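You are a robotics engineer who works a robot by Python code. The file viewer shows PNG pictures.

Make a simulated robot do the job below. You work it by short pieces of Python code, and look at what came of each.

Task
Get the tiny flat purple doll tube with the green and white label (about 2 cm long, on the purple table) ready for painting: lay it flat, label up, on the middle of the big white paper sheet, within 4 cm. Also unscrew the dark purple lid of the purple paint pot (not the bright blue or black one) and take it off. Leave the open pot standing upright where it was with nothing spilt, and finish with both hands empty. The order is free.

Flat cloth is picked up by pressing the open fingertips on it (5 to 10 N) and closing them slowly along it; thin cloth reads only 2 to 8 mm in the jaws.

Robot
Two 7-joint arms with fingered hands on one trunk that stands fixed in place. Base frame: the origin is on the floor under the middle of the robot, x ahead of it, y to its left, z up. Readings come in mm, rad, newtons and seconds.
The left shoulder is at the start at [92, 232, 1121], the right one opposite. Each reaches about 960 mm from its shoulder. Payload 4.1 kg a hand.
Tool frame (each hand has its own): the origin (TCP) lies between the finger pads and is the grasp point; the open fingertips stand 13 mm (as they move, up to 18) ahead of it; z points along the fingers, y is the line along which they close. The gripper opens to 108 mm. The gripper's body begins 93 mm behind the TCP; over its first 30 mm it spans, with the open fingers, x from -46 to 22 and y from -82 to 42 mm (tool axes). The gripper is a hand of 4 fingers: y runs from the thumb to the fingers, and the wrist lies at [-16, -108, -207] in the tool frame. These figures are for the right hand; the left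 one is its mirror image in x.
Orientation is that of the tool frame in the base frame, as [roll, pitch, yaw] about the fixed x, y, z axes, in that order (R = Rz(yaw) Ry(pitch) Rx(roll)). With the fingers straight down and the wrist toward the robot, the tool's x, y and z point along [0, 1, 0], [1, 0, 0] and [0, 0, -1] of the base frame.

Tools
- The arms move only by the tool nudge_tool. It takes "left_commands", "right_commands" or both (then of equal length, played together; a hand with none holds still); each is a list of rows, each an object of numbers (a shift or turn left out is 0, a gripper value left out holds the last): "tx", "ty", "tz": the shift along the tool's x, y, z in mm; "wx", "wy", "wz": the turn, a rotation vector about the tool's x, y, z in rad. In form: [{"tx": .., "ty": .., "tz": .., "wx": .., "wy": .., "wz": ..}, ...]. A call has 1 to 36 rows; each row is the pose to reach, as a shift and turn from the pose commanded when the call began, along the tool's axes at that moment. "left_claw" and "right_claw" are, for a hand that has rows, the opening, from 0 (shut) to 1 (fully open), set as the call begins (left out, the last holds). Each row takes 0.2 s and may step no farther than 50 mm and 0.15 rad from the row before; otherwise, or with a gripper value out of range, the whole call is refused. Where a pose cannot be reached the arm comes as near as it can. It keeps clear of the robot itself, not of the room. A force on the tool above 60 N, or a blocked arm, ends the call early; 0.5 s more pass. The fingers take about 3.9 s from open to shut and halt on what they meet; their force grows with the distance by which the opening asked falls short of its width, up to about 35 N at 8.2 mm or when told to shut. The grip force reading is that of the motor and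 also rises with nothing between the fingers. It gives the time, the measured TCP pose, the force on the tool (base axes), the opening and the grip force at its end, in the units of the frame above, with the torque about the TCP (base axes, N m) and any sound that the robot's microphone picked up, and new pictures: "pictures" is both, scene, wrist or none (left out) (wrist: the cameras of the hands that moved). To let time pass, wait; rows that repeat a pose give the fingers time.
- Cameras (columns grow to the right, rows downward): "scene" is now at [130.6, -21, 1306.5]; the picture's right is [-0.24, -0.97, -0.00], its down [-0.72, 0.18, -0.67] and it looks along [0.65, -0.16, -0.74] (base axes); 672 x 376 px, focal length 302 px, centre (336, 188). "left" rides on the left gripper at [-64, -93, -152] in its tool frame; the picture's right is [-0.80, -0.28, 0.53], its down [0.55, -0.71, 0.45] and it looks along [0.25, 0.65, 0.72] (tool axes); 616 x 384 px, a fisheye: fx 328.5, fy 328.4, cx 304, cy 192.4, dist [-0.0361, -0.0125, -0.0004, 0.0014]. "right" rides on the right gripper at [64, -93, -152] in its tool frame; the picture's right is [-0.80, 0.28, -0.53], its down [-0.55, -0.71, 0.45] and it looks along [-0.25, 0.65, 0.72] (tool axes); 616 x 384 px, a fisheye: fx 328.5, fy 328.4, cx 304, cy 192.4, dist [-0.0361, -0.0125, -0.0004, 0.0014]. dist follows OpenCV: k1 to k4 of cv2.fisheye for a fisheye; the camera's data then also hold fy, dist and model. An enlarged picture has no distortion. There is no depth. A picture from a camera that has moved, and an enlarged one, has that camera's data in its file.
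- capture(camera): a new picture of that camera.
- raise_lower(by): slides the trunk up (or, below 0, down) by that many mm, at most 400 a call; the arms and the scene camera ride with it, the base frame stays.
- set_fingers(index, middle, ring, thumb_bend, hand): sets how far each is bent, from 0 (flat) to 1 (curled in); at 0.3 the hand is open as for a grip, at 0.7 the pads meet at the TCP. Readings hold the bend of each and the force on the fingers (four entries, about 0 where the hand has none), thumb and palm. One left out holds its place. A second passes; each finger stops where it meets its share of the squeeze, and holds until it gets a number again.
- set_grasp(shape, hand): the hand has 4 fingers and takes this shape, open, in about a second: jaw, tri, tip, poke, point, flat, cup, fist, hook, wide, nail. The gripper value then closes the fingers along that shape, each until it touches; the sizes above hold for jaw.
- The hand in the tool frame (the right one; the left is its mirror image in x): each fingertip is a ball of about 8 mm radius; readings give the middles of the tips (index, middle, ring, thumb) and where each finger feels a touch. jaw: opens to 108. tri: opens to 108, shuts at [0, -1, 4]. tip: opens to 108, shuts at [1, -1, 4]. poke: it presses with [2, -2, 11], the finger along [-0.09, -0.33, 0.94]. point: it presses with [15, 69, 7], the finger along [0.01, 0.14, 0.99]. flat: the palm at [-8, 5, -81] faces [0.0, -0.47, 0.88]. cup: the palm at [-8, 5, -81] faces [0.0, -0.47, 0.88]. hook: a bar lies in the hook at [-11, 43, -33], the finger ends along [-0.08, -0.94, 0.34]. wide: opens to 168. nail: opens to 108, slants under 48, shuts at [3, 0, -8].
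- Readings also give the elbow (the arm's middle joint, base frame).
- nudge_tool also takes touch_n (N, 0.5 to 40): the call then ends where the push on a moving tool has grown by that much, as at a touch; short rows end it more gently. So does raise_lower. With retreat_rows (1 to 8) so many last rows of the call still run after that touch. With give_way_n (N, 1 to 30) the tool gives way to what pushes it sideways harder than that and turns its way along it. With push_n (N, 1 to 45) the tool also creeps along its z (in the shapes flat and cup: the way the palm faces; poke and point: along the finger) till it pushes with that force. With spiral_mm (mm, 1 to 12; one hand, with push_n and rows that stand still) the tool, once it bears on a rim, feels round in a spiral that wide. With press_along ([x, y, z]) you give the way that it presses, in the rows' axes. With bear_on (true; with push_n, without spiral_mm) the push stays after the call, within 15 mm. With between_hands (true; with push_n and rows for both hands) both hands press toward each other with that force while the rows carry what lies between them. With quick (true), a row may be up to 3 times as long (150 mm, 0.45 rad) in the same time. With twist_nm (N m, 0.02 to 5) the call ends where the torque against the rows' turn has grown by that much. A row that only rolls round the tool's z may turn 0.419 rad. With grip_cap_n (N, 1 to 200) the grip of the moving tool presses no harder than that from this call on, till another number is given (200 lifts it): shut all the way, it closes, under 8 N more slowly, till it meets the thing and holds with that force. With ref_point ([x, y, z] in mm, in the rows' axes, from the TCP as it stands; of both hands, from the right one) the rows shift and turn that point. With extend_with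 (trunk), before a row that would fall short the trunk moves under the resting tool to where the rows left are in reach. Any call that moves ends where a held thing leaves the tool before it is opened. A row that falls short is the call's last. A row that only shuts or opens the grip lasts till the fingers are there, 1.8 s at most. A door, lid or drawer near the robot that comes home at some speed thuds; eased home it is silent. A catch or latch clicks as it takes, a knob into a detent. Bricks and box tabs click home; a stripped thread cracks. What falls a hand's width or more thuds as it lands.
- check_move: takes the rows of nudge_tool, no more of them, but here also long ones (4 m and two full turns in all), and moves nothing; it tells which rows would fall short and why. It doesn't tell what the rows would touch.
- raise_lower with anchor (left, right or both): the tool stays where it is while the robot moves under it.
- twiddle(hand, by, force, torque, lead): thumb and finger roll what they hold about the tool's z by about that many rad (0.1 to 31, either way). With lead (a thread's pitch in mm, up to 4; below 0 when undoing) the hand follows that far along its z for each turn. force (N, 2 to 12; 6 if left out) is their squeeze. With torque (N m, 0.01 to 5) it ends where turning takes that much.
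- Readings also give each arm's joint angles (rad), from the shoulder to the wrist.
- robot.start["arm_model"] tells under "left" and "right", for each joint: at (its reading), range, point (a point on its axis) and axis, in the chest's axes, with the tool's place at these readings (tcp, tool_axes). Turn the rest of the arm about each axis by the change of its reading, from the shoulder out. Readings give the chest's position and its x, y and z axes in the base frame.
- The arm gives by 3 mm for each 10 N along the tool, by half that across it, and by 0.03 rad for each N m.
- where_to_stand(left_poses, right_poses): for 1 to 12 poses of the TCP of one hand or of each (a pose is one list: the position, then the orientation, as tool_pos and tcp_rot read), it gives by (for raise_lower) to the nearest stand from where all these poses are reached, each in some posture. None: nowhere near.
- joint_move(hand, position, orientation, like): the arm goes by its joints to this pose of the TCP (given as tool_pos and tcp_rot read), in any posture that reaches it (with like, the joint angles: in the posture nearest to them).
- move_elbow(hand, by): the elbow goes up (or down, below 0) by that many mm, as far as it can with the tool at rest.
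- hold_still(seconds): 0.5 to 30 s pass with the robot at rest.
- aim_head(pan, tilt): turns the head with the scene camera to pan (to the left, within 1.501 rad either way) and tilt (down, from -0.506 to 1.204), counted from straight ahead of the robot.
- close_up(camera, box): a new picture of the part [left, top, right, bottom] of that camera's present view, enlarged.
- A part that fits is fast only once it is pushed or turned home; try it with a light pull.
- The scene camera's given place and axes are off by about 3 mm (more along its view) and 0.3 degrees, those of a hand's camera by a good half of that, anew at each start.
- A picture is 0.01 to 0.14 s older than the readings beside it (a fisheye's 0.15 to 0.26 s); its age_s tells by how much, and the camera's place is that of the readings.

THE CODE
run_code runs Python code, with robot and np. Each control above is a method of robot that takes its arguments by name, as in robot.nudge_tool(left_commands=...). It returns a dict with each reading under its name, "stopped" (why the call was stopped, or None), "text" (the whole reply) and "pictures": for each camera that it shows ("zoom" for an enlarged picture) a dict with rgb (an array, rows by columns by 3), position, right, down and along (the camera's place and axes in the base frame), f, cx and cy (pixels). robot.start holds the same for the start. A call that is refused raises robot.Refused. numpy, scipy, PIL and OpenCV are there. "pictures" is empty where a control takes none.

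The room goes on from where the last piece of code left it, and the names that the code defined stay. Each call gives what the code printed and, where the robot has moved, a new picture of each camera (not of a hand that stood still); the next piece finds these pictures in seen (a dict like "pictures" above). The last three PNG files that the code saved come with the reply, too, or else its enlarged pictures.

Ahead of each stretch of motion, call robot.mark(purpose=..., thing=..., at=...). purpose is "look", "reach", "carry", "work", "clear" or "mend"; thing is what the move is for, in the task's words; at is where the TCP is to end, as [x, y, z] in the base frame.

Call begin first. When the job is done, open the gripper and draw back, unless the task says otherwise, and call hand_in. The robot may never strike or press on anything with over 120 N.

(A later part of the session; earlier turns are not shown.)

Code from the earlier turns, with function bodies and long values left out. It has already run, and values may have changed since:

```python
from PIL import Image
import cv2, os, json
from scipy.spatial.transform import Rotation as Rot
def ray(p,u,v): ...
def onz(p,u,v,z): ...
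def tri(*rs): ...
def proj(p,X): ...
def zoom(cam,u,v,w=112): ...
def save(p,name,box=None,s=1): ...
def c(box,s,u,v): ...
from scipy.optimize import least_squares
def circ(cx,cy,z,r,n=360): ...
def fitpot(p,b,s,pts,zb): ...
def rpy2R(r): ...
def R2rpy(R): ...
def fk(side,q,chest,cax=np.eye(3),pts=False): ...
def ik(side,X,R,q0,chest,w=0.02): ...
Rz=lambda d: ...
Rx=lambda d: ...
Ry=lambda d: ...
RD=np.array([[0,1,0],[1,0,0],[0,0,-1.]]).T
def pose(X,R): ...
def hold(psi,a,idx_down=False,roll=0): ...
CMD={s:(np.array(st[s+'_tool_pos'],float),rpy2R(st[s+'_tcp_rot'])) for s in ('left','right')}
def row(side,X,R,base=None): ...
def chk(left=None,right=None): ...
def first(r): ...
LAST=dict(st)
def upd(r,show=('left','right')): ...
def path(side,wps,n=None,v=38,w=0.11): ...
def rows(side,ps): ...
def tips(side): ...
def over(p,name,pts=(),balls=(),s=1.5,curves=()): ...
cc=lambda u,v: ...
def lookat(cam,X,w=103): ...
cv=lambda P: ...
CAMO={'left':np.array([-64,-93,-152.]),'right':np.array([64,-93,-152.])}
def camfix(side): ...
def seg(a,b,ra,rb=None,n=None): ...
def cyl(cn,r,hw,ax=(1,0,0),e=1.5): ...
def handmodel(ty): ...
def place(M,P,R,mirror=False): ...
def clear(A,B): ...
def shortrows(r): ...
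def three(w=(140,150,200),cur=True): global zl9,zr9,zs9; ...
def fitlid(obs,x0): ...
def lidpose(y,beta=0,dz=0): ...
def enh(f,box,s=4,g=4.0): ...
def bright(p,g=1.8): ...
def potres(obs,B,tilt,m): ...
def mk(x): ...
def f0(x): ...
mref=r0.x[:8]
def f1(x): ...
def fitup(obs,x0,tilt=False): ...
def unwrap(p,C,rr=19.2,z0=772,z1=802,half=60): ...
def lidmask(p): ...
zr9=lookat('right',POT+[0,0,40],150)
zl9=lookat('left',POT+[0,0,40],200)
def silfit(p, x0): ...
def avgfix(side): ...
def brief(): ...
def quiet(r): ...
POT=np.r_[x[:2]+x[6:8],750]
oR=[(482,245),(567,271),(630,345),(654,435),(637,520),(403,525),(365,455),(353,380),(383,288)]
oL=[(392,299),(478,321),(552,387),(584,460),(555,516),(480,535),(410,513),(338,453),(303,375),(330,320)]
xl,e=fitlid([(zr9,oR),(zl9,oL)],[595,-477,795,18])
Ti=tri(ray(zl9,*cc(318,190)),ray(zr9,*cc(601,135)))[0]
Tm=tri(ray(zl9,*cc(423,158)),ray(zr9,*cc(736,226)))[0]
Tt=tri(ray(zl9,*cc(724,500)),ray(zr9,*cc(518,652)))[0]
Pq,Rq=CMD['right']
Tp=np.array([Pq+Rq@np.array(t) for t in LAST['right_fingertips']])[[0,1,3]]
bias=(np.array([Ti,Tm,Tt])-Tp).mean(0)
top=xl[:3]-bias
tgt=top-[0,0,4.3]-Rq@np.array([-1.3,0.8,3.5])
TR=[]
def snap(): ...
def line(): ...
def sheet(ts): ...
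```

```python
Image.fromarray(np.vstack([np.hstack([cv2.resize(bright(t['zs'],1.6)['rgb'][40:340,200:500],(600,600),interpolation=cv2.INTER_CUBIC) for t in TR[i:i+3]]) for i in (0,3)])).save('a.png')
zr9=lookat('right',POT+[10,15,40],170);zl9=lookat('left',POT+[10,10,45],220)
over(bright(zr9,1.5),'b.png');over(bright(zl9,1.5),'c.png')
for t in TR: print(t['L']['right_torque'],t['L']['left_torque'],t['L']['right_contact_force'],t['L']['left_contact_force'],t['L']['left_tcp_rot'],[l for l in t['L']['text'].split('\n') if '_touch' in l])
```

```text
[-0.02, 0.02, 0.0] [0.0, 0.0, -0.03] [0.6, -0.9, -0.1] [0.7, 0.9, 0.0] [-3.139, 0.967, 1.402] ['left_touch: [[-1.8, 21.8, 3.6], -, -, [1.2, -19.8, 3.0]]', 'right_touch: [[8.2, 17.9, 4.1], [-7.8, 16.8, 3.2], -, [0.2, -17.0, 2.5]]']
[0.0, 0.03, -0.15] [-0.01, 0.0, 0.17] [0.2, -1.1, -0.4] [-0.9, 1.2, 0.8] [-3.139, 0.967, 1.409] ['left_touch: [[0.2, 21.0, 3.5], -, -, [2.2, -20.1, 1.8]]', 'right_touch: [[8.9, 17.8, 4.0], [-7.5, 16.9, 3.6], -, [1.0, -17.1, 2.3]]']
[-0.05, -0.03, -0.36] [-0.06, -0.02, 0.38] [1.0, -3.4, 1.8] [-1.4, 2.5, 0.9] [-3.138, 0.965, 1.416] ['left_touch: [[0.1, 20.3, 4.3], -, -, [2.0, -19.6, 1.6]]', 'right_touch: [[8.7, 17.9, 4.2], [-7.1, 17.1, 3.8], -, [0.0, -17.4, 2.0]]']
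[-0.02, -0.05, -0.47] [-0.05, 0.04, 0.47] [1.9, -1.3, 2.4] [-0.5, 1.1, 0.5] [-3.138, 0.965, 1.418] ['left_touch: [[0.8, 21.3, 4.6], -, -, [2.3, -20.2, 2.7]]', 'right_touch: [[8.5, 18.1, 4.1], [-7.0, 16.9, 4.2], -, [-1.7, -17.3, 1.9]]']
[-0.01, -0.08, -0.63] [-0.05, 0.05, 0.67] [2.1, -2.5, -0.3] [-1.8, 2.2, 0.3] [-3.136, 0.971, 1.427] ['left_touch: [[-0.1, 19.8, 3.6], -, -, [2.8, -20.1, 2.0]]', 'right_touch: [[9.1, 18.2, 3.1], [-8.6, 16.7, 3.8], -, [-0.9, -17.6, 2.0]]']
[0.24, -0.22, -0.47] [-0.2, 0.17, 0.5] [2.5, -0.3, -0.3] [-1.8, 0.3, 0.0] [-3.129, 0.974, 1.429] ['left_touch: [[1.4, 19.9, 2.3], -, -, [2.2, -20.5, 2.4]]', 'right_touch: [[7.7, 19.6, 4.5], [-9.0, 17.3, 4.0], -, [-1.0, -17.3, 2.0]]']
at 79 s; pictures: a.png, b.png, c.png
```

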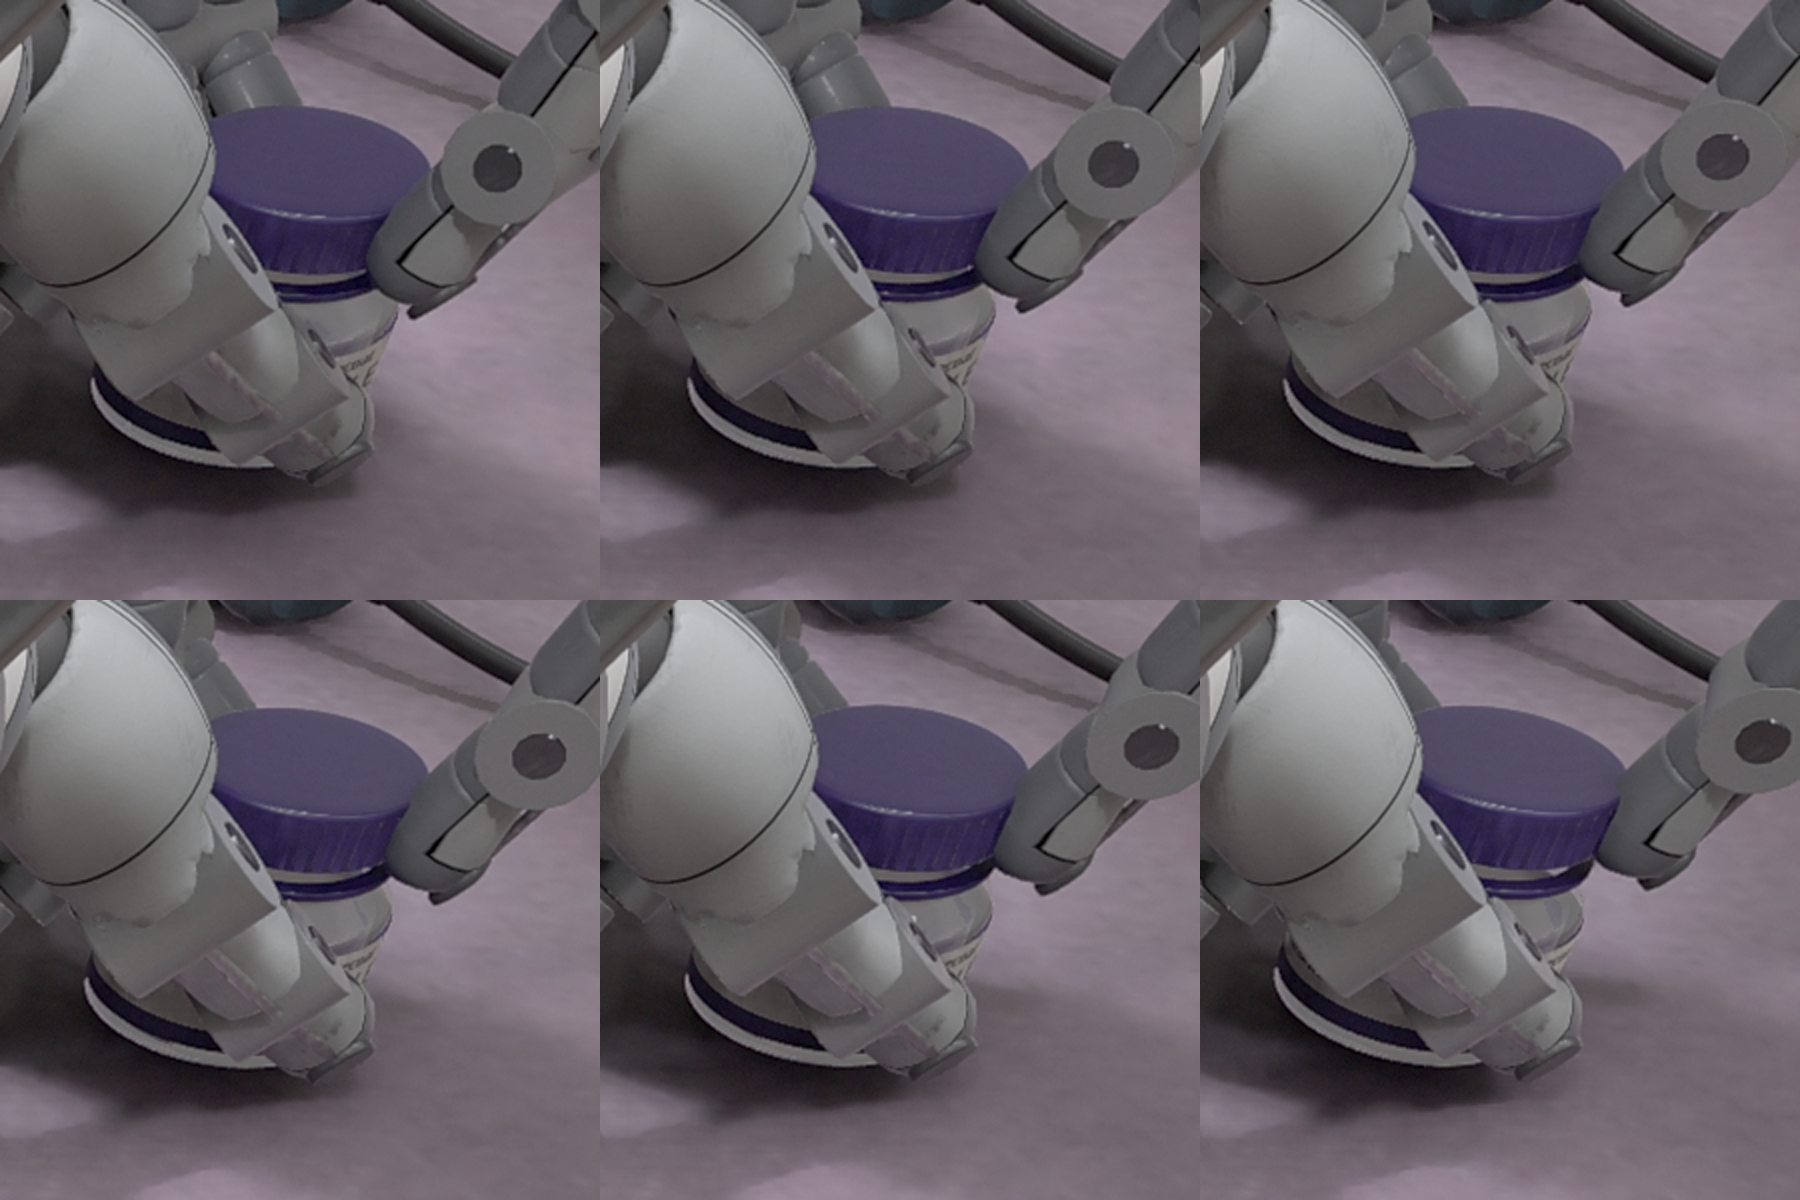

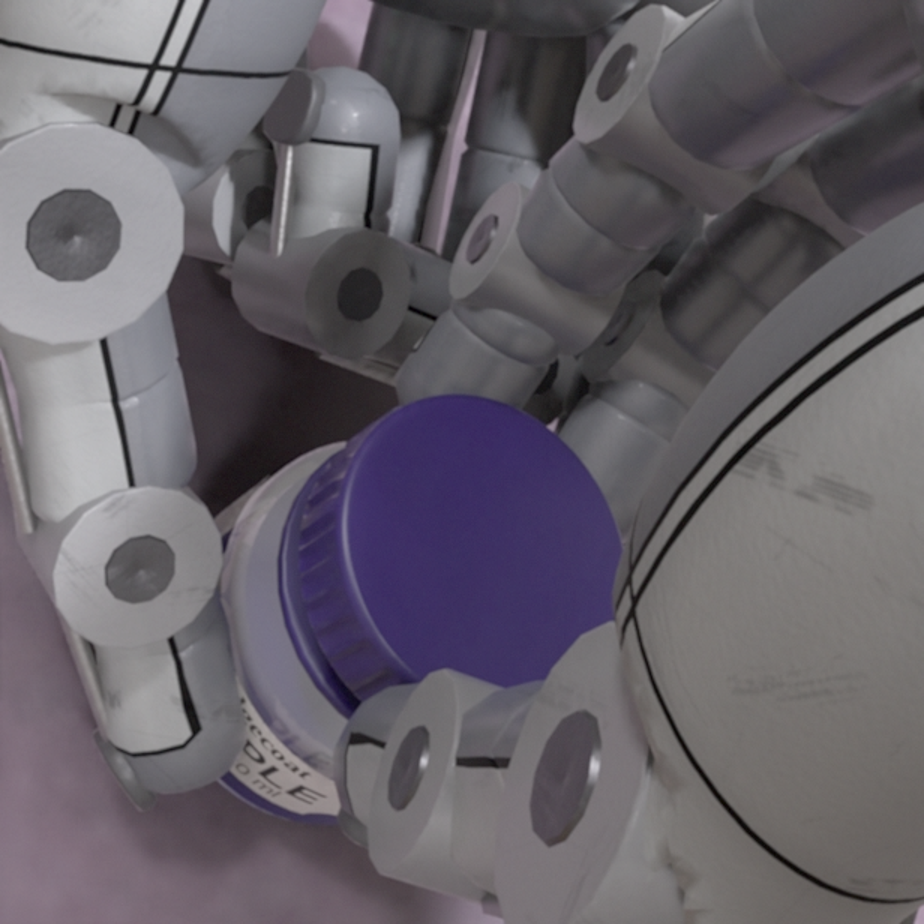

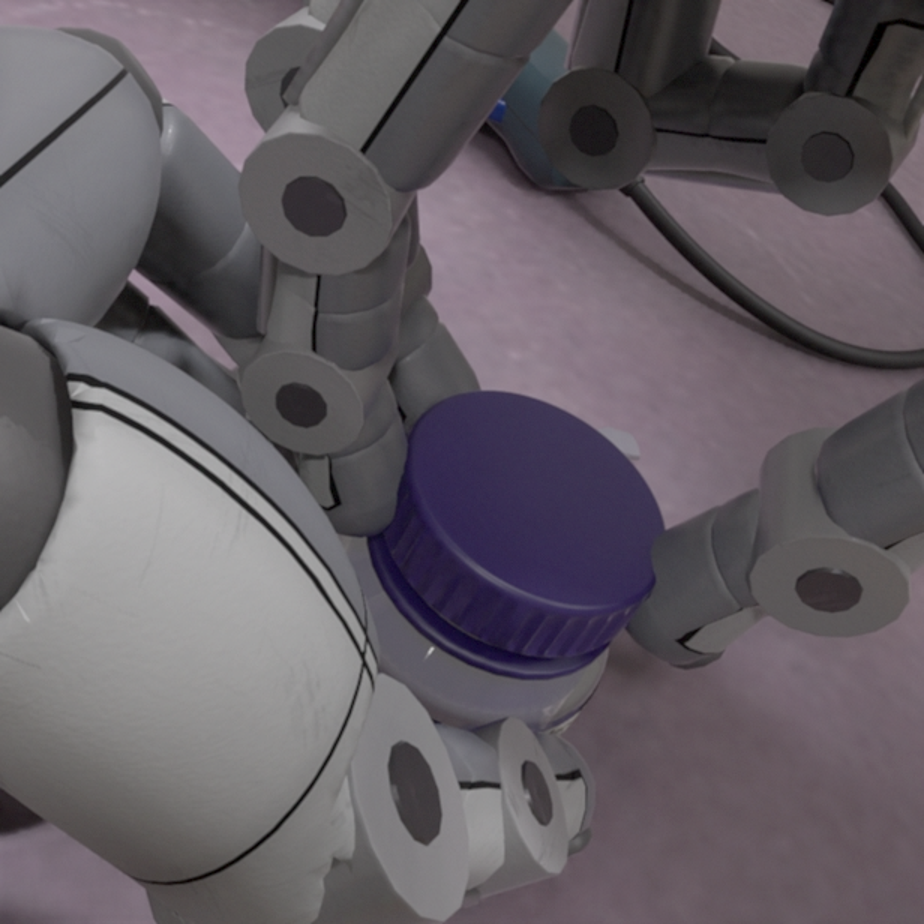

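```python
Rr_=CMD['right'][1];Prc=np.array(zr9['position'])-Rr_@CAMO['right']
Rl=CMD['left'][1];Plc=np.array(zl9['position'])-Rl@CAMO['left']
for nm,q,xs in (('mDIP',(617,330),(-1,-3)),('iDIP',(485,237),(17,19)),('iPIP',(616,72),(18,20))):
    for x in xs:
        o_,d_=ray(zr9,*cc(*q));o_=Rr_.T@(o_-Prc);d_=Rr_.T@d_;print(nm,o_+d_*(x-o_[0])/d_[0])
for nm,qr,ql in (('iDIP',(485,237),(301,405)),('iPIP',(616,72),(314,207))):
    X,e=tri(ray(zr9,*cc(*qr)),ray(zl9,*cc(*ql)));print(nm,Rr_.T@(X-Prc),'in left',Rl.T@(X-Plc),e[0])
def trimodel(ty):   # mirrored like the left hand (place(...,mirror=True))
    M=handmodel(ty+1);k=(ty-22)/7.
    iP=(-10,38.5+2.5*k,-35);iD=(-10,32+5.3*k,-9.5);iT=(-10,ty,4.2)
    mP=(11.5,53+2.5*k,-33);mD=(10.7,37+5.5*k,-7);mT=(10.3,ty-0.7,4.2)
    M['index']=np.r_[seg((-12,31,-85),iP,10,8),seg(iP,iD,7.5),seg(iD,iT,7.5,8),cyl(iP,7.5,8.5),cyl(iD,7,8),cyl((-10,ty+5.5,9),5,1.6,(0,.87,.5))]
    M['middle']=np.r_[seg((12,33,-88),mP,10,8),seg(mP,mD,7.5),seg(mD,mT,7.5,8),cyl(mP,7.5,8.5),cyl(mD,7,8),cyl((10.3,ty+2,11),5,1.6,(0,.6,.8))]
    return M
def leftmodel():
    M=handmodel(24.5);iP=(-4,39.5,-35);iD=(-1,33.5,-8.7)
    M['index']=np.r_[seg((-12,31,-85),iP,10,8),seg(iP,iD,7),seg(iD,(0,24.3,3),7,8),cyl(iP,7.5,8.5),cyl(iD,7,7.5)]
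    mP=(11.5,26,-31.2);mD=(9.5,-3.7,-41.2)
    M['middle']=np.r_[seg((12,33,-88),mP,11,8),seg(mP,mD,7.5),seg(mD,(9,-2,-64),8),cyl(mP,7.5,8.5),cyl(mD,7.5,8)]
    return M
LM=place(leftmodel(),*CMD['left'])
print('now',clear(place(trimodel(22.3),*CMD['right'],True),LM)[:4])
Cc=CMD['right'][0]+CMD['right'][1]@np.array([0,0.4,3.1]);print('grip centre',Cc)
def tpose(y,g,dz=0,C=None):
    R=Rz(y)@RD@Rx(g);return (Cc if C is None else C)+[0,0,dz]-R@np.array([-0.3,0.4,3.1]),R
print('finger z',(tpose(0,-8)[0]+tpose(0,-8)[1]@np.array([0,22,4.2])))
for g in (0,-8):
    print('lean',g)
    for y in range(10,125,10):
        print('  ',y,clear(place(trimodel(22.3),*tpose(y,g),True),LM)[:2],clear(place(trimodel(27),*tpose(y,g),True),LM)[:1])
```

```text
mDIP [ -1.     30.549 -11.814]
mDIP [-3.    34.351 -7.5  ]
iDIP [17.    34.728 -7.465]
iDIP [ 19.     29.292 -13.615]
iPIP [ 18.     44.958 -31.3  ]
iPIP [ 20.     38.96  -36.548]
iDIP [ 18.896  29.73  -12.885] in left [-10.725   4.81  -52.146] 0.18354818114512558
iPIP [ 20.843  36.309 -39.089] in left [-29.007   7.063 -72.006] 0.1830749622972145
now [(-3.5, 'middle', 'index'), (-1.1, 'index', 'middle'), (6.5, 'index', 'index'), (7.2, 'middle', 'middle')]
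grip centre [ 597.616 -476.576  789.948]
finger z [ 619.159 -476.276  791.864]
lean 0
   10 [(0.5, 'index', 'index'), (2.7, 'index', 'middle')] [(-2.5, 'index', 'index')]
   20 [(1.3, 'middle', 'index'), (1.6, 'index', 'middle')] [(-1.4, 'index', 'index')]
   30 [(-2.2, 'middle', 'index'), (-0.1, 'index', 'middle')] [(-3.6, 'middle', 'index')]
   40 [(-3.6, 'middle', 'index'), (-1.3, 'index', 'middle')] [(-5.9, 'middle', 'index')]
   50 [(-4.2, 'middle', 'index'), (-1.8, 'index', 'middle')] [(-7.1, 'middle', 'index')]
   60 [(-4.3, 'middle', 'index'), (-2.5, 'index', 'middle')] [(-6.4, 'middle', 'index')]
   70 [(-4.9, 'middle', 'index'), (-2.3, 'index', 'middle')] [(-6.0, 'middle', 'index')]
   80 [(-3.5, 'middle', 'palm'), (-0.9, 'index', 'middle')] [(-5.2, 'middle', 'palm')]
   90 [(-2.4, 'middle', 'palm'), (0.2, 'middle', 'middle')] [(-3.8, 'middle', 'palm')]
   100 [(-0.9, 'middle', 'middle'), (1.1, 'middle', 'palm')] [(-3.8, 'middle', 'middle')]
   110 [(-2.5, 'middle', 'thumb'), (-1.9, 'middle', 'middle')] [(-3.9, 'middle', 'middle')]
   120 [(-4.8, 'middle', 'thumb'), (-1.4, 'middle', 'middle')] [(-6.6, 'middle', 'thumb')]
lean -8
   10 [(3.9, 'index', 'index'), (5.0, 'middle', 'index')] [(0.6, 'index', 'index')]
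   20 [(3.7, 'middle', 'index'), (3.8, 'index', 'middle')] [(2.1, 'index', 'index')]
   30 [(2.3, 'index', 'middle'), (2.7, 'middle', 'index')] [(0.2, 'middle', 'index')]
   40 [(0.7, 'middle', 'index'), (0.9, 'index', 'middle')] [(-1.9, 'middle', 'index')]
   50 [(-0.1, 'middle', 'index'), (0.1, 'index', 'middle')] [(-3.0, 'middle', 'index')]
   60 [(-1.3, 'middle', 'index'), (-1.2, 'index', 'middle')] [(-4.0, 'middle', 'index')]
   70 [(-0.9, 'index', 'middle'), (1.4, 'middle', 'index')] [(-2.9, 'index', 'middle')]
   80 [(0.4, 'index', 'middle'), (3.3, 'middle', 'palm')] [(-1.9, 'index', 'middle')]
   90 [(2.2, 'middle', 'middle'), (2.8, 'index', 'middle')] [(-0.4, 'middle', 'middle')]
   100 [(1.2, 'middle', 'middle'), (5.5, 'middle', 'palm')] [(-1.7, 'middle', 'middle')]
   110 [(-0.0, 'middle', 'middle'), (2.7, 'index', 'thumb')] [(-2.1, 'middle', 'middle')]
   120 [(-0.2, 'middle', 'middle'), (0.7, 'index', 'thumb')] [(-1.4, 'index', 'thumb')]
at 79 s; pictures: none, as the robot has not moved
```

```python
def trimodel(ty):
    M=handmodel(ty+1);k=(ty-22.5)/7.
    iP=(-12,36.3+3*k,-39);iD=(-11,29.7+6*k,-12.7);iT=(-10,ty,4.2)
    mP=(11.5,48+3*k,-38);mD=(10,32+6*k,-11);mT=(10.3,ty-1,4.0)
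    M['index']=np.r_[seg((-12,31,-85),iP,10,8),seg(iP,iD,7.5),seg(iD,iT,7.5,8),cyl(iP,7.5,8.5),cyl(iD,7,8),cyl((-10,ty+6,8),5,1.6,(0,.92,.38))]
    M['middle']=np.r_[seg((12,33,-88),mP,10,8),seg(mP,mD,7.5),seg(mD,mT,7.5,8),cyl(mP,7.5,8.5),cyl(mD,7,8),cyl((10.3,ty+4,9.5),5,1.6,(0,.8,.6))]
    return M
print([(y,clear(place(trimodel(22.8),*tpose(y,0),True),LM)[0]) for y in range(42,125,10)])
def line():
    print(LAST['t'],'yaw',round(np.degrees(LAST['right_tcp_rot'][2])%360-90,1),'T',LAST['right_torque'],LAST['left_torque'],'F',LAST['right_contact_force'],LAST['left_contact_force'],'ff',LAST['right_finger forces'],LAST['left_finger forces'],'\n    ',[l for l in LAST['text'].split('\n') if '_touch' in l],CMD['right'][0],LAST['stopped'],[l for l in LAST['text'].split('\n') if 'sound' in l or 'heard' in l])
n0=len(TR)-1
for i in range(2):
    quiet(robot.nudge_tool(right_commands=[dict(wz=-0.05,tz=-0.1),dict(wz=-0.10,tz=-0.2)],ref_point=[-0.3,0.7,0]));line();snap()
    if LAST['stopped'] or np.linalg.norm(LAST['right_contact_force'])>9 or LAST['left_finger forces'][1]>2 or np.hypot(*LAST['right_torque'][:2])>0.5: break
def sheet2(ts,name='a.png'):
    rowsl=[np.hstack([cv2.resize(bright(t['zs'],1.6)['rgb'][40:340,200:500],(500,500),interpolation=cv2.INTER_CUBIC),cv2.resize(bright(t['zl'],1.6)['rgb'],(500,500),interpolation=cv2.INTER_AREA),cv2.resize(bright(t['zr'],1.6)['rgb'],(500,500),interpolation=cv2.INTER_AREA)]) for t in ts]
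    Image.fromarray(np.vstack(rowsl)).save(name)
sheet2(TR[n0:])
```

```text
[(42, (-1.5, 'index', 'middle')), (52, (-2.2, 'index', 'middle')), (62, (-2.6, 'index', 'middle')), (72, (-2.5, 'index', 'middle')), (82, (-1.1, 'index', 'middle')), (92, (-0.6, 'middle', 'middle')), (102, (-1.3, 'middle', 'middle')), (112, (-2.1, 'middle', 'middle')), (122, (-1.9, 'middle', 'middle'))]
79.7 yaw 47.2 T [0.36, -0.3, -0.66] [-0.38, 0.25, 0.67] F [2.9, -1.9, 0.8] [-2.4, 0.3, -0.3] ff [20.4, 27.5, 0.0, 0.1, 32.5, 0.0] [23.5, 0.0, 0.1, 0.0, 33.1, 0.0] 
     ['left_touch: [[1.0, 18.7, 1.9], -, -, [2.2, -20.2, 1.4]]', 'right_touch: [[7.8, 19.4, 4.7], [-8.8, 17.6, 4.6], -, [-0.9, -16.5, 2.1]]'] [ 597.382 -476.677  793.294] None []
80.6 yaw 52.6 T [0.45, -0.38, -0.83] [-0.43, 0.25, 0.79] F [3.7, 0.4, 0.0] [-4.7, -1.1, -0.2] ff [20.0, 29.0, 0.0, 0.1, 32.3, 0.0] [22.7, 0.1, 0.0, 0.1, 34.9, 0.0] 
     ['left_touch: [[0.0, 19.6, 1.9], -, -, [1.9, -20.7, -0.6]]', 'right_touch: [[8.2, 19.2, 3.8], [-9.4, 17.0, 3.2], -, [-1.1, -16.6, 0.9]]'] [ 597.322 -476.905  793.326] None []
at 81 s; pictures: scene, right, a.png
```

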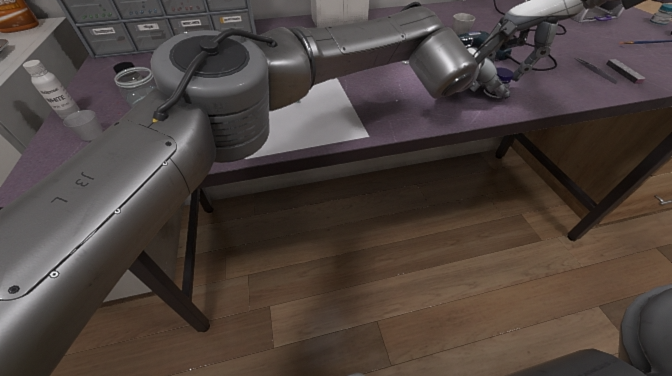

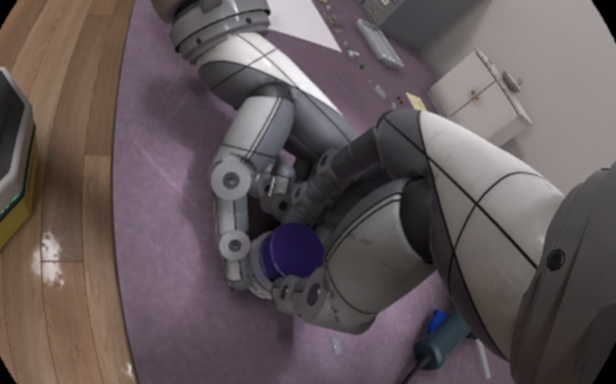

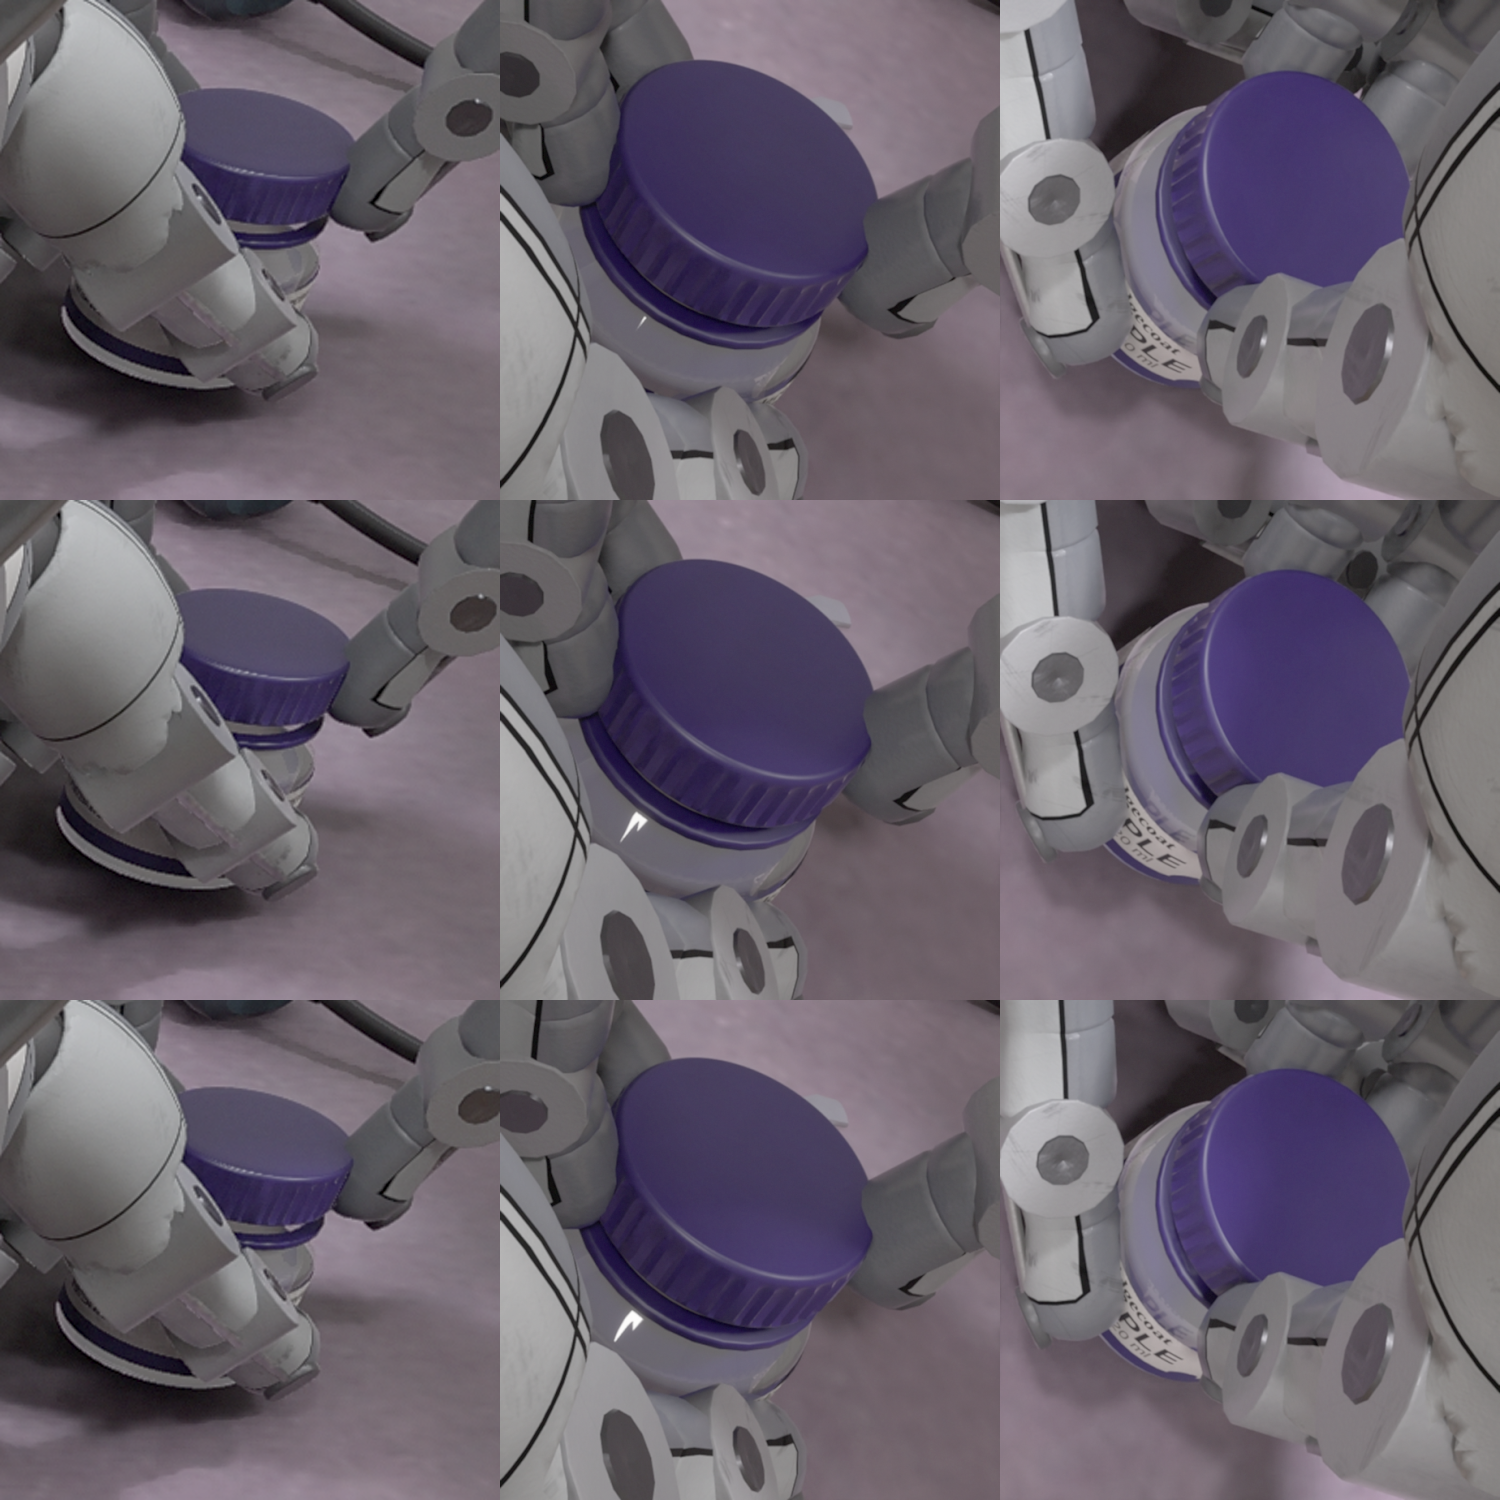

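```python
robot.mark(purpose='mend',thing='dark purple lid of the purple paint pot',at=list(CMD['right'][0]))
n0=len(TR)-1
for a in (0.2,0.12):
    quiet(robot.nudge_tool(right_commands=[dict(wz=a/2),dict(wz=a)],ref_point=[-0.3,0.7,0]));line();snap()
sheet2(TR[n0:])
```

```text
81.5 yaw 42.6 T [0.31, -0.47, 0.0] [-0.13, 0.56, 0.02] F [-1.9, 4.3, 0.9] [2.6, -4.3, 0.8] ff [19.1, 29.7, 0.0, 0.0, 32.1, 0.0] [22.0, 0.0, 0.0, 0.0, 33.6, 0.0] 
     ['left_touch: [[-0.2, 18.5, 1.8], [2.1, 1.4, -41.1], -, [2.5, -20.7, -0.5]]', 'right_touch: [[10.2, 18.1, 3.5], [-7.4, 16.6, 3.7], -, [-1.2, -16.7, 2.0]]'] [ 596.038 -474.334  792.575] None []
82.4 yaw 36.6 T [0.24, -0.53, 0.32] [-0.08, 0.67, -0.33] F [-4.9, 6.7, 1.8] [4.0, -6.1, 0.7] ff [19.6, 29.7, 0.0, 0.1, 32.2, 0.1] [21.4, 0.1, 0.0, 0.0, 31.8, 0.0] 
     ['left_touch: [[-0.9, 17.7, 1.5], -, -, [2.1, -19.8, 1.4]]', 'right_touch: [[9.9, 17.8, 4.4], [-5.7, 17.0, 3.8], -, [-0.7, -16.8, 2.4]]'] [ 595.327 -473.483  794.515] None []
at 82 s; pictures: scene, right, a.png
```

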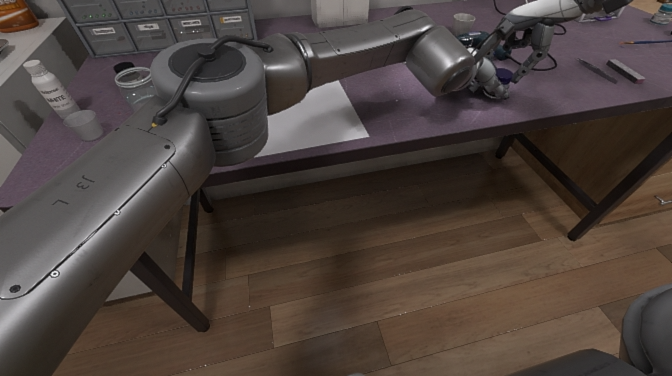

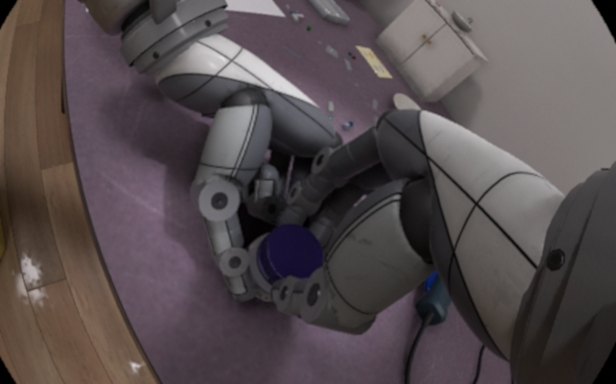

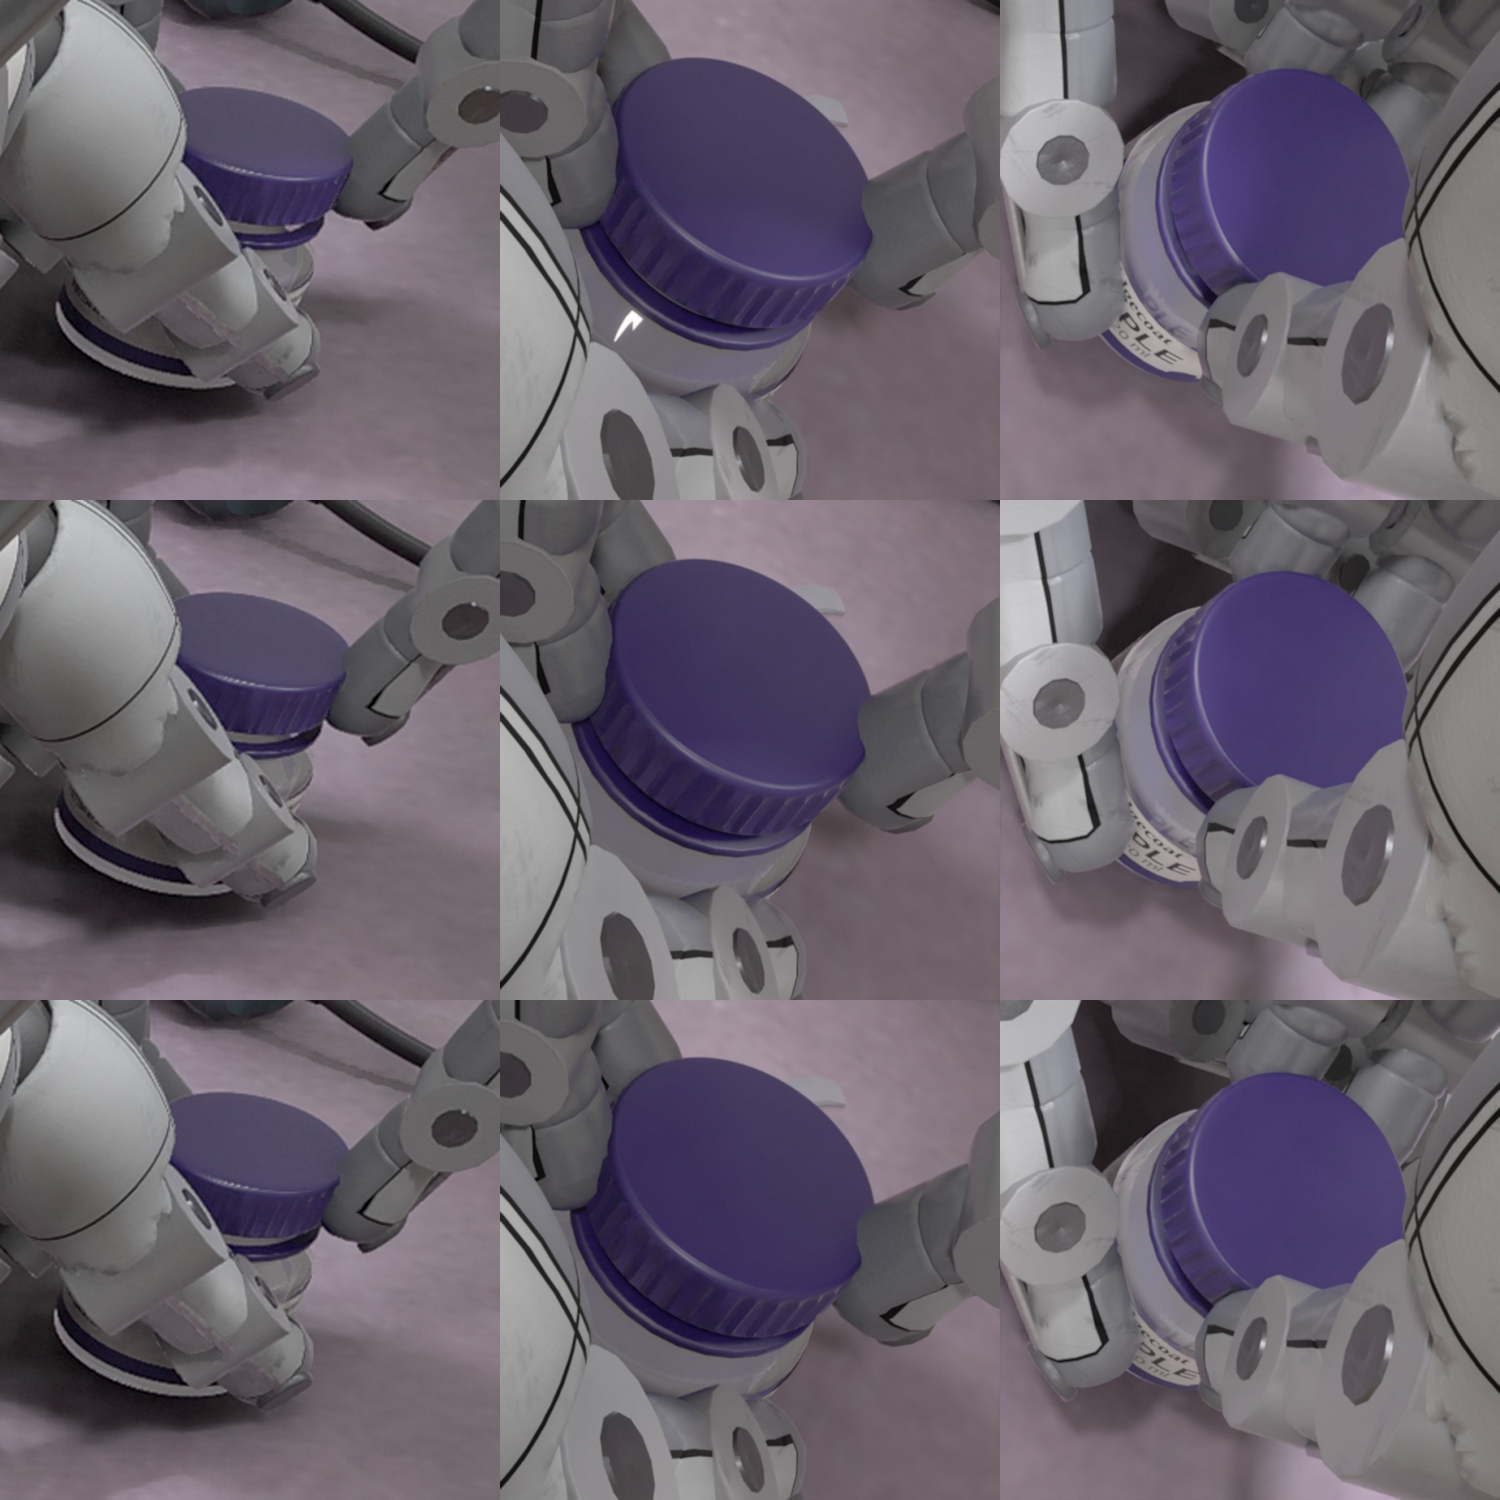

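```python
P0,R0=CMD['right']
robot.mark(purpose='mend',thing='dark purple lid of the purple paint pot',at=list(P0+[1,-3,20]))
hs=(0.3,0.8,1.6,3,6,11,16,20)
quiet(robot.nudge_tool(right_commands=rows('right',[(P0+np.array([1,-3,0])*min(1,(i+1)/4)+[0,0,h],R0) for i,h in enumerate(hs)]),right_claw=41/108));brief();snap()
three(cur=False)
```

```text
left {'tool_pos': [595.3, -476.5, 764.1], 'tcp_rot': [-3.137, 0.963, 1.402], 'contact_force': [0.0, 0.0, 0.0], 'torque': [-0.01, -0.01, 0.02], 'gripper_force': 16.1, 'finger forces': [13.2, 0.0, 0.1, 0.1, 13.1, 0.0]}
    [[-1.4, 22.1, 4.7], [8.9, -1.4, -64.1], [26.3, -4.3, -71.7], [2.8, -26.3, 2.3]] ['left_touch: [[-0.7, 17.6, 2.8], -, -, [1.9, -20.7, 1.1]]']
right {'tool_pos': [597.3, -479.8, 814.1], 'tcp_rot': [-3.14, -0.002, 2.196], 'contact_force': [0.0, 0.5, -0.4], 'torque': [0.01, -0.01, 0.01], 'gripper_force': 0.0, 'finger forces': [0.1, 0.1, 0.1, 0.0, 0.1, 0.1]}
    [[9.4, 28.3, 4.7], [-9.2, 29.3, 3.7], [-27.1, -8.3, -59.4], [-2.0, -28.9, 3.0]] []
86.6 None []
at 87 s; pictures: scene, right, a.png, b.png, c.png
```

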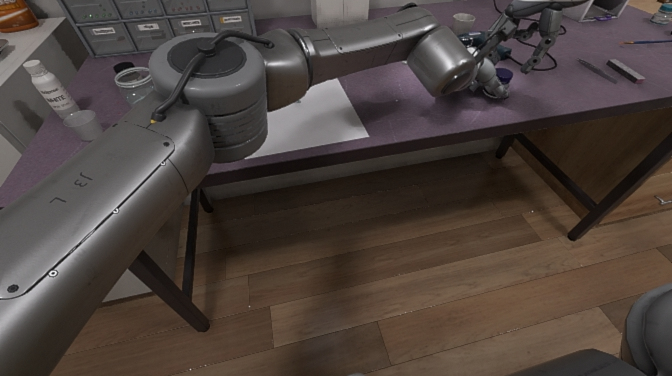

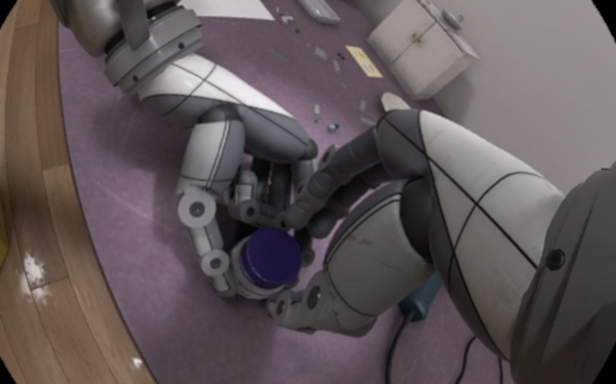

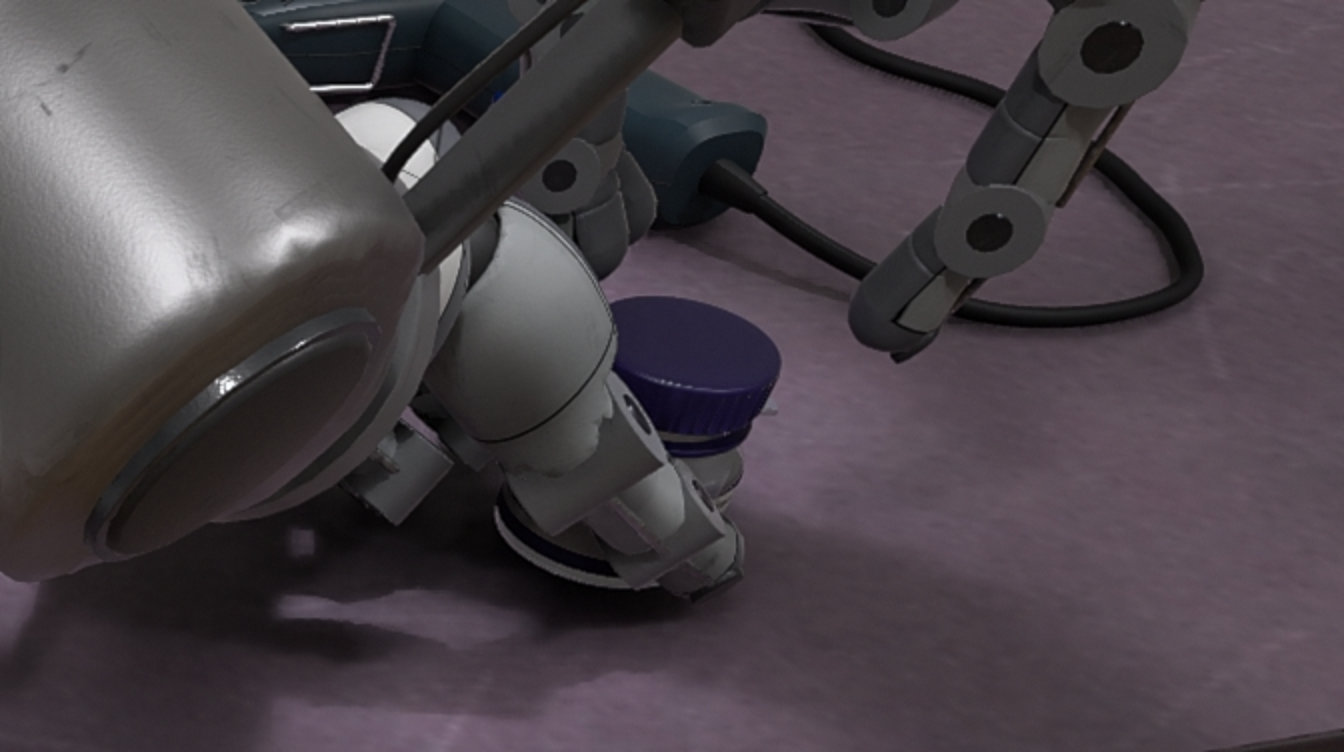

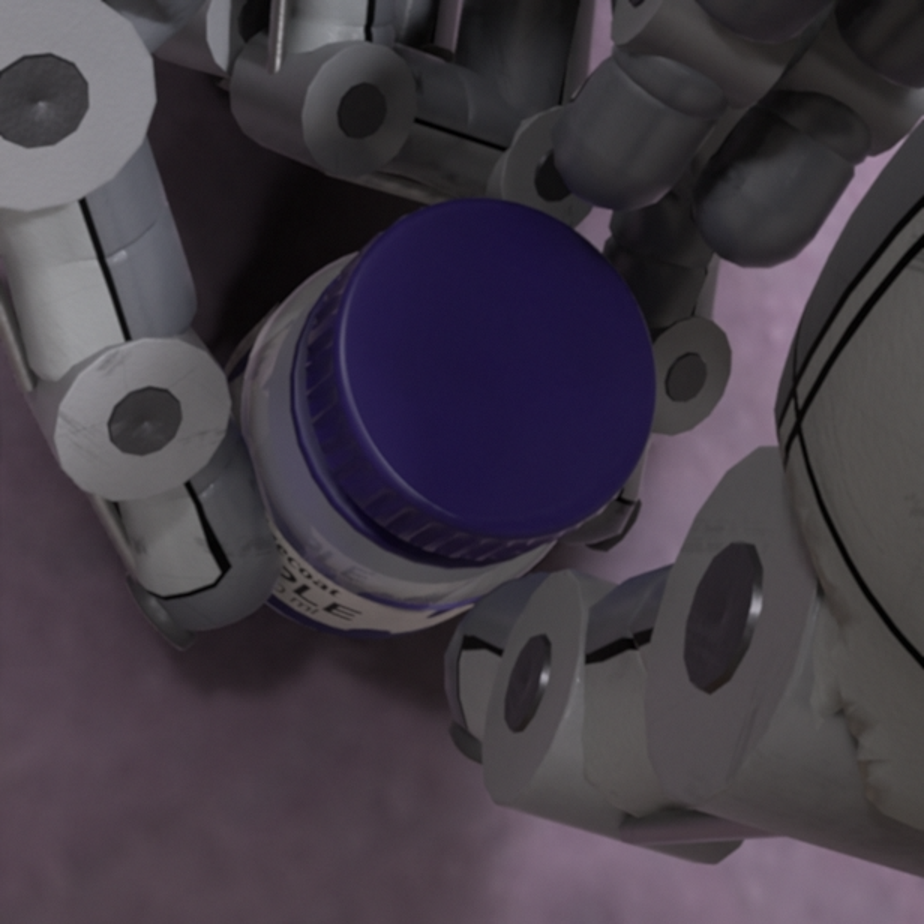

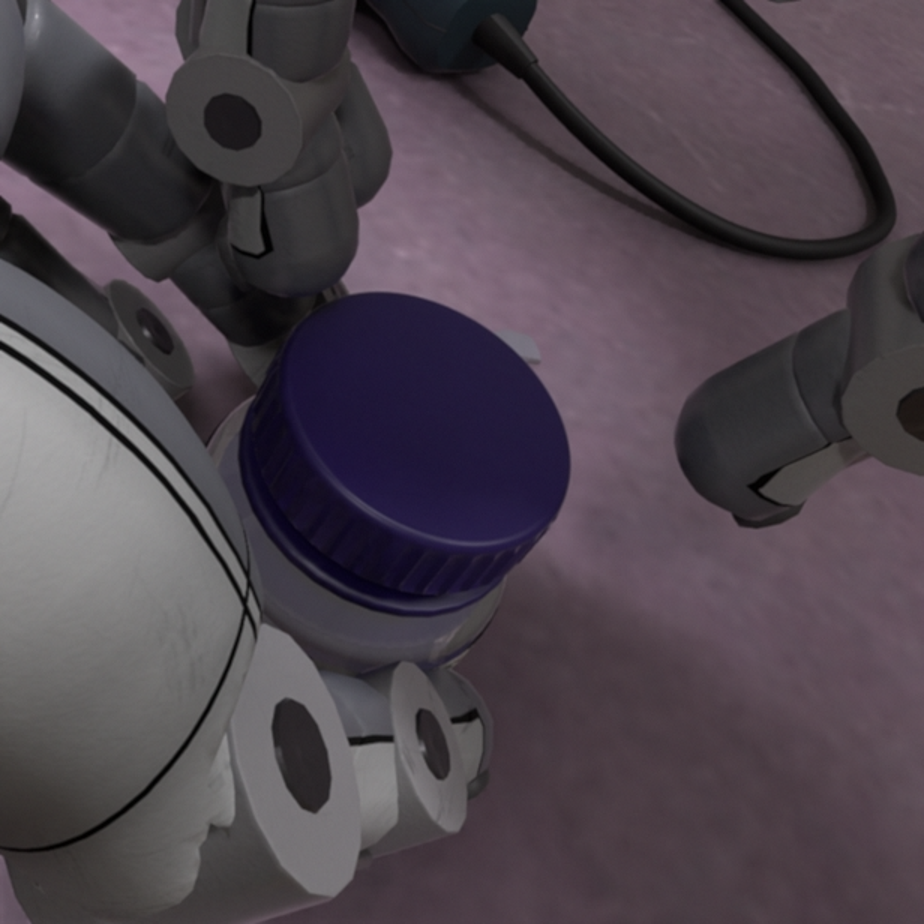

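```python
def fitpose(obs,x0):
    def f(x): return potres(obs,x[:3],x[3:5],mk(mref))+[0.2*(x[2]-750.5)]
    r=least_squares(f,list(x0)+[0,0]);return r.x,np.std(r.fun)
def unw(p,x,a0,a1,bands):
    Rp=Rot.from_rotvec([*x[3:5],0]).as_matrix();out=[]
    for z1,z0,rr in bands:
        A,Z=np.meshgrid(np.radians(np.arange(a0,a1,0.1)),np.arange(z1,z0,-0.06))
        X=np.stack([rr*np.cos(A),rr*np.sin(A),Z],-1).reshape(-1,3)@Rp.T+x[:3];u=proj(p,X).reshape(*A.shape,2).astype(np.float32)
        im=cv2.remap(p['rgb'],u[...,0],u[...,1],cv2.INTER_CUBIC).astype(float).mean(2)
        lo,hi=(15,60) if z1>30 else (10,140);out.append(np.clip((im-lo)/(hi-lo)*255,0,255))
    im=np.vstack(out).astype(np.uint8);im[:8,::90]=255;return im
Rn={'top':[(480,198),(560,222),(625,285),(655,375),(635,470),(570,525),(480,535),(410,495),(358,420),(342,335),(365,255)],'labtop':[(272,535),(310,570),(365,597),(430,609)],'labbot':[(300,620),(360,637),(400,636)],'ring':[(294,390),(315,470),(370,535),(440,565)]}
Ln={'top':[(380,292),(465,316),(538,382),(570,460),(545,522),(470,546),(400,524),(325,462),(287,380),(315,315)],'lidbot':[(255,430),(285,505),(355,568),(435,594),(495,582)],'ring':[(238,450),(272,530),(340,590),(425,615),(480,600)]}
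xn,e=fitpose([(zr9,(0,0),1.5,Rn)],POT);print(xn,np.degrees(xn[3:5]),e)
xb,e=fitpose([(zr9,(0,0),1.5,Rn),(zl9,(0,0),1.5,Ln)],POT);print(xb,np.degrees(xb[3:5]),e)
R0p={'top':[(350,89),(415,105),(472,155),(503,215),(248,210),(265,280),(305,338),(275,130)],'labtop':[(190,402),(215,428),(243,447),(147,280)],'labbot':[(210,486),(245,493),(107,280)],'ring':[(193,250),(208,315),(250,375)]}
x0_,e=fitpose([(TR[0]['zr'],(0,0),1,R0p)],POT);print(x0_,np.degrees(x0_[3:5]),e)
B=[(46,35,19.3),(23,3,21.5)]
Image.fromarray(np.vstack([unw(TR[0]['zr'],x0_,110,250,B),unw(zr9,xn,110,250,B)])).save('a.png')
```

```text
[ 598.914 -471.172  751.018    0.001   -0.039] [ 0.069 -2.238] 0.26359293615690077
[ 597.53  -470.363  752.764    0.025   -0.045] [ 1.442 -2.564] 0.5168590898774962
[ 597.332 -477.318  750.632   -0.051    0.015] [-2.907  0.842] 0.31307653117194445
at 87 s; pictures: a.png
```

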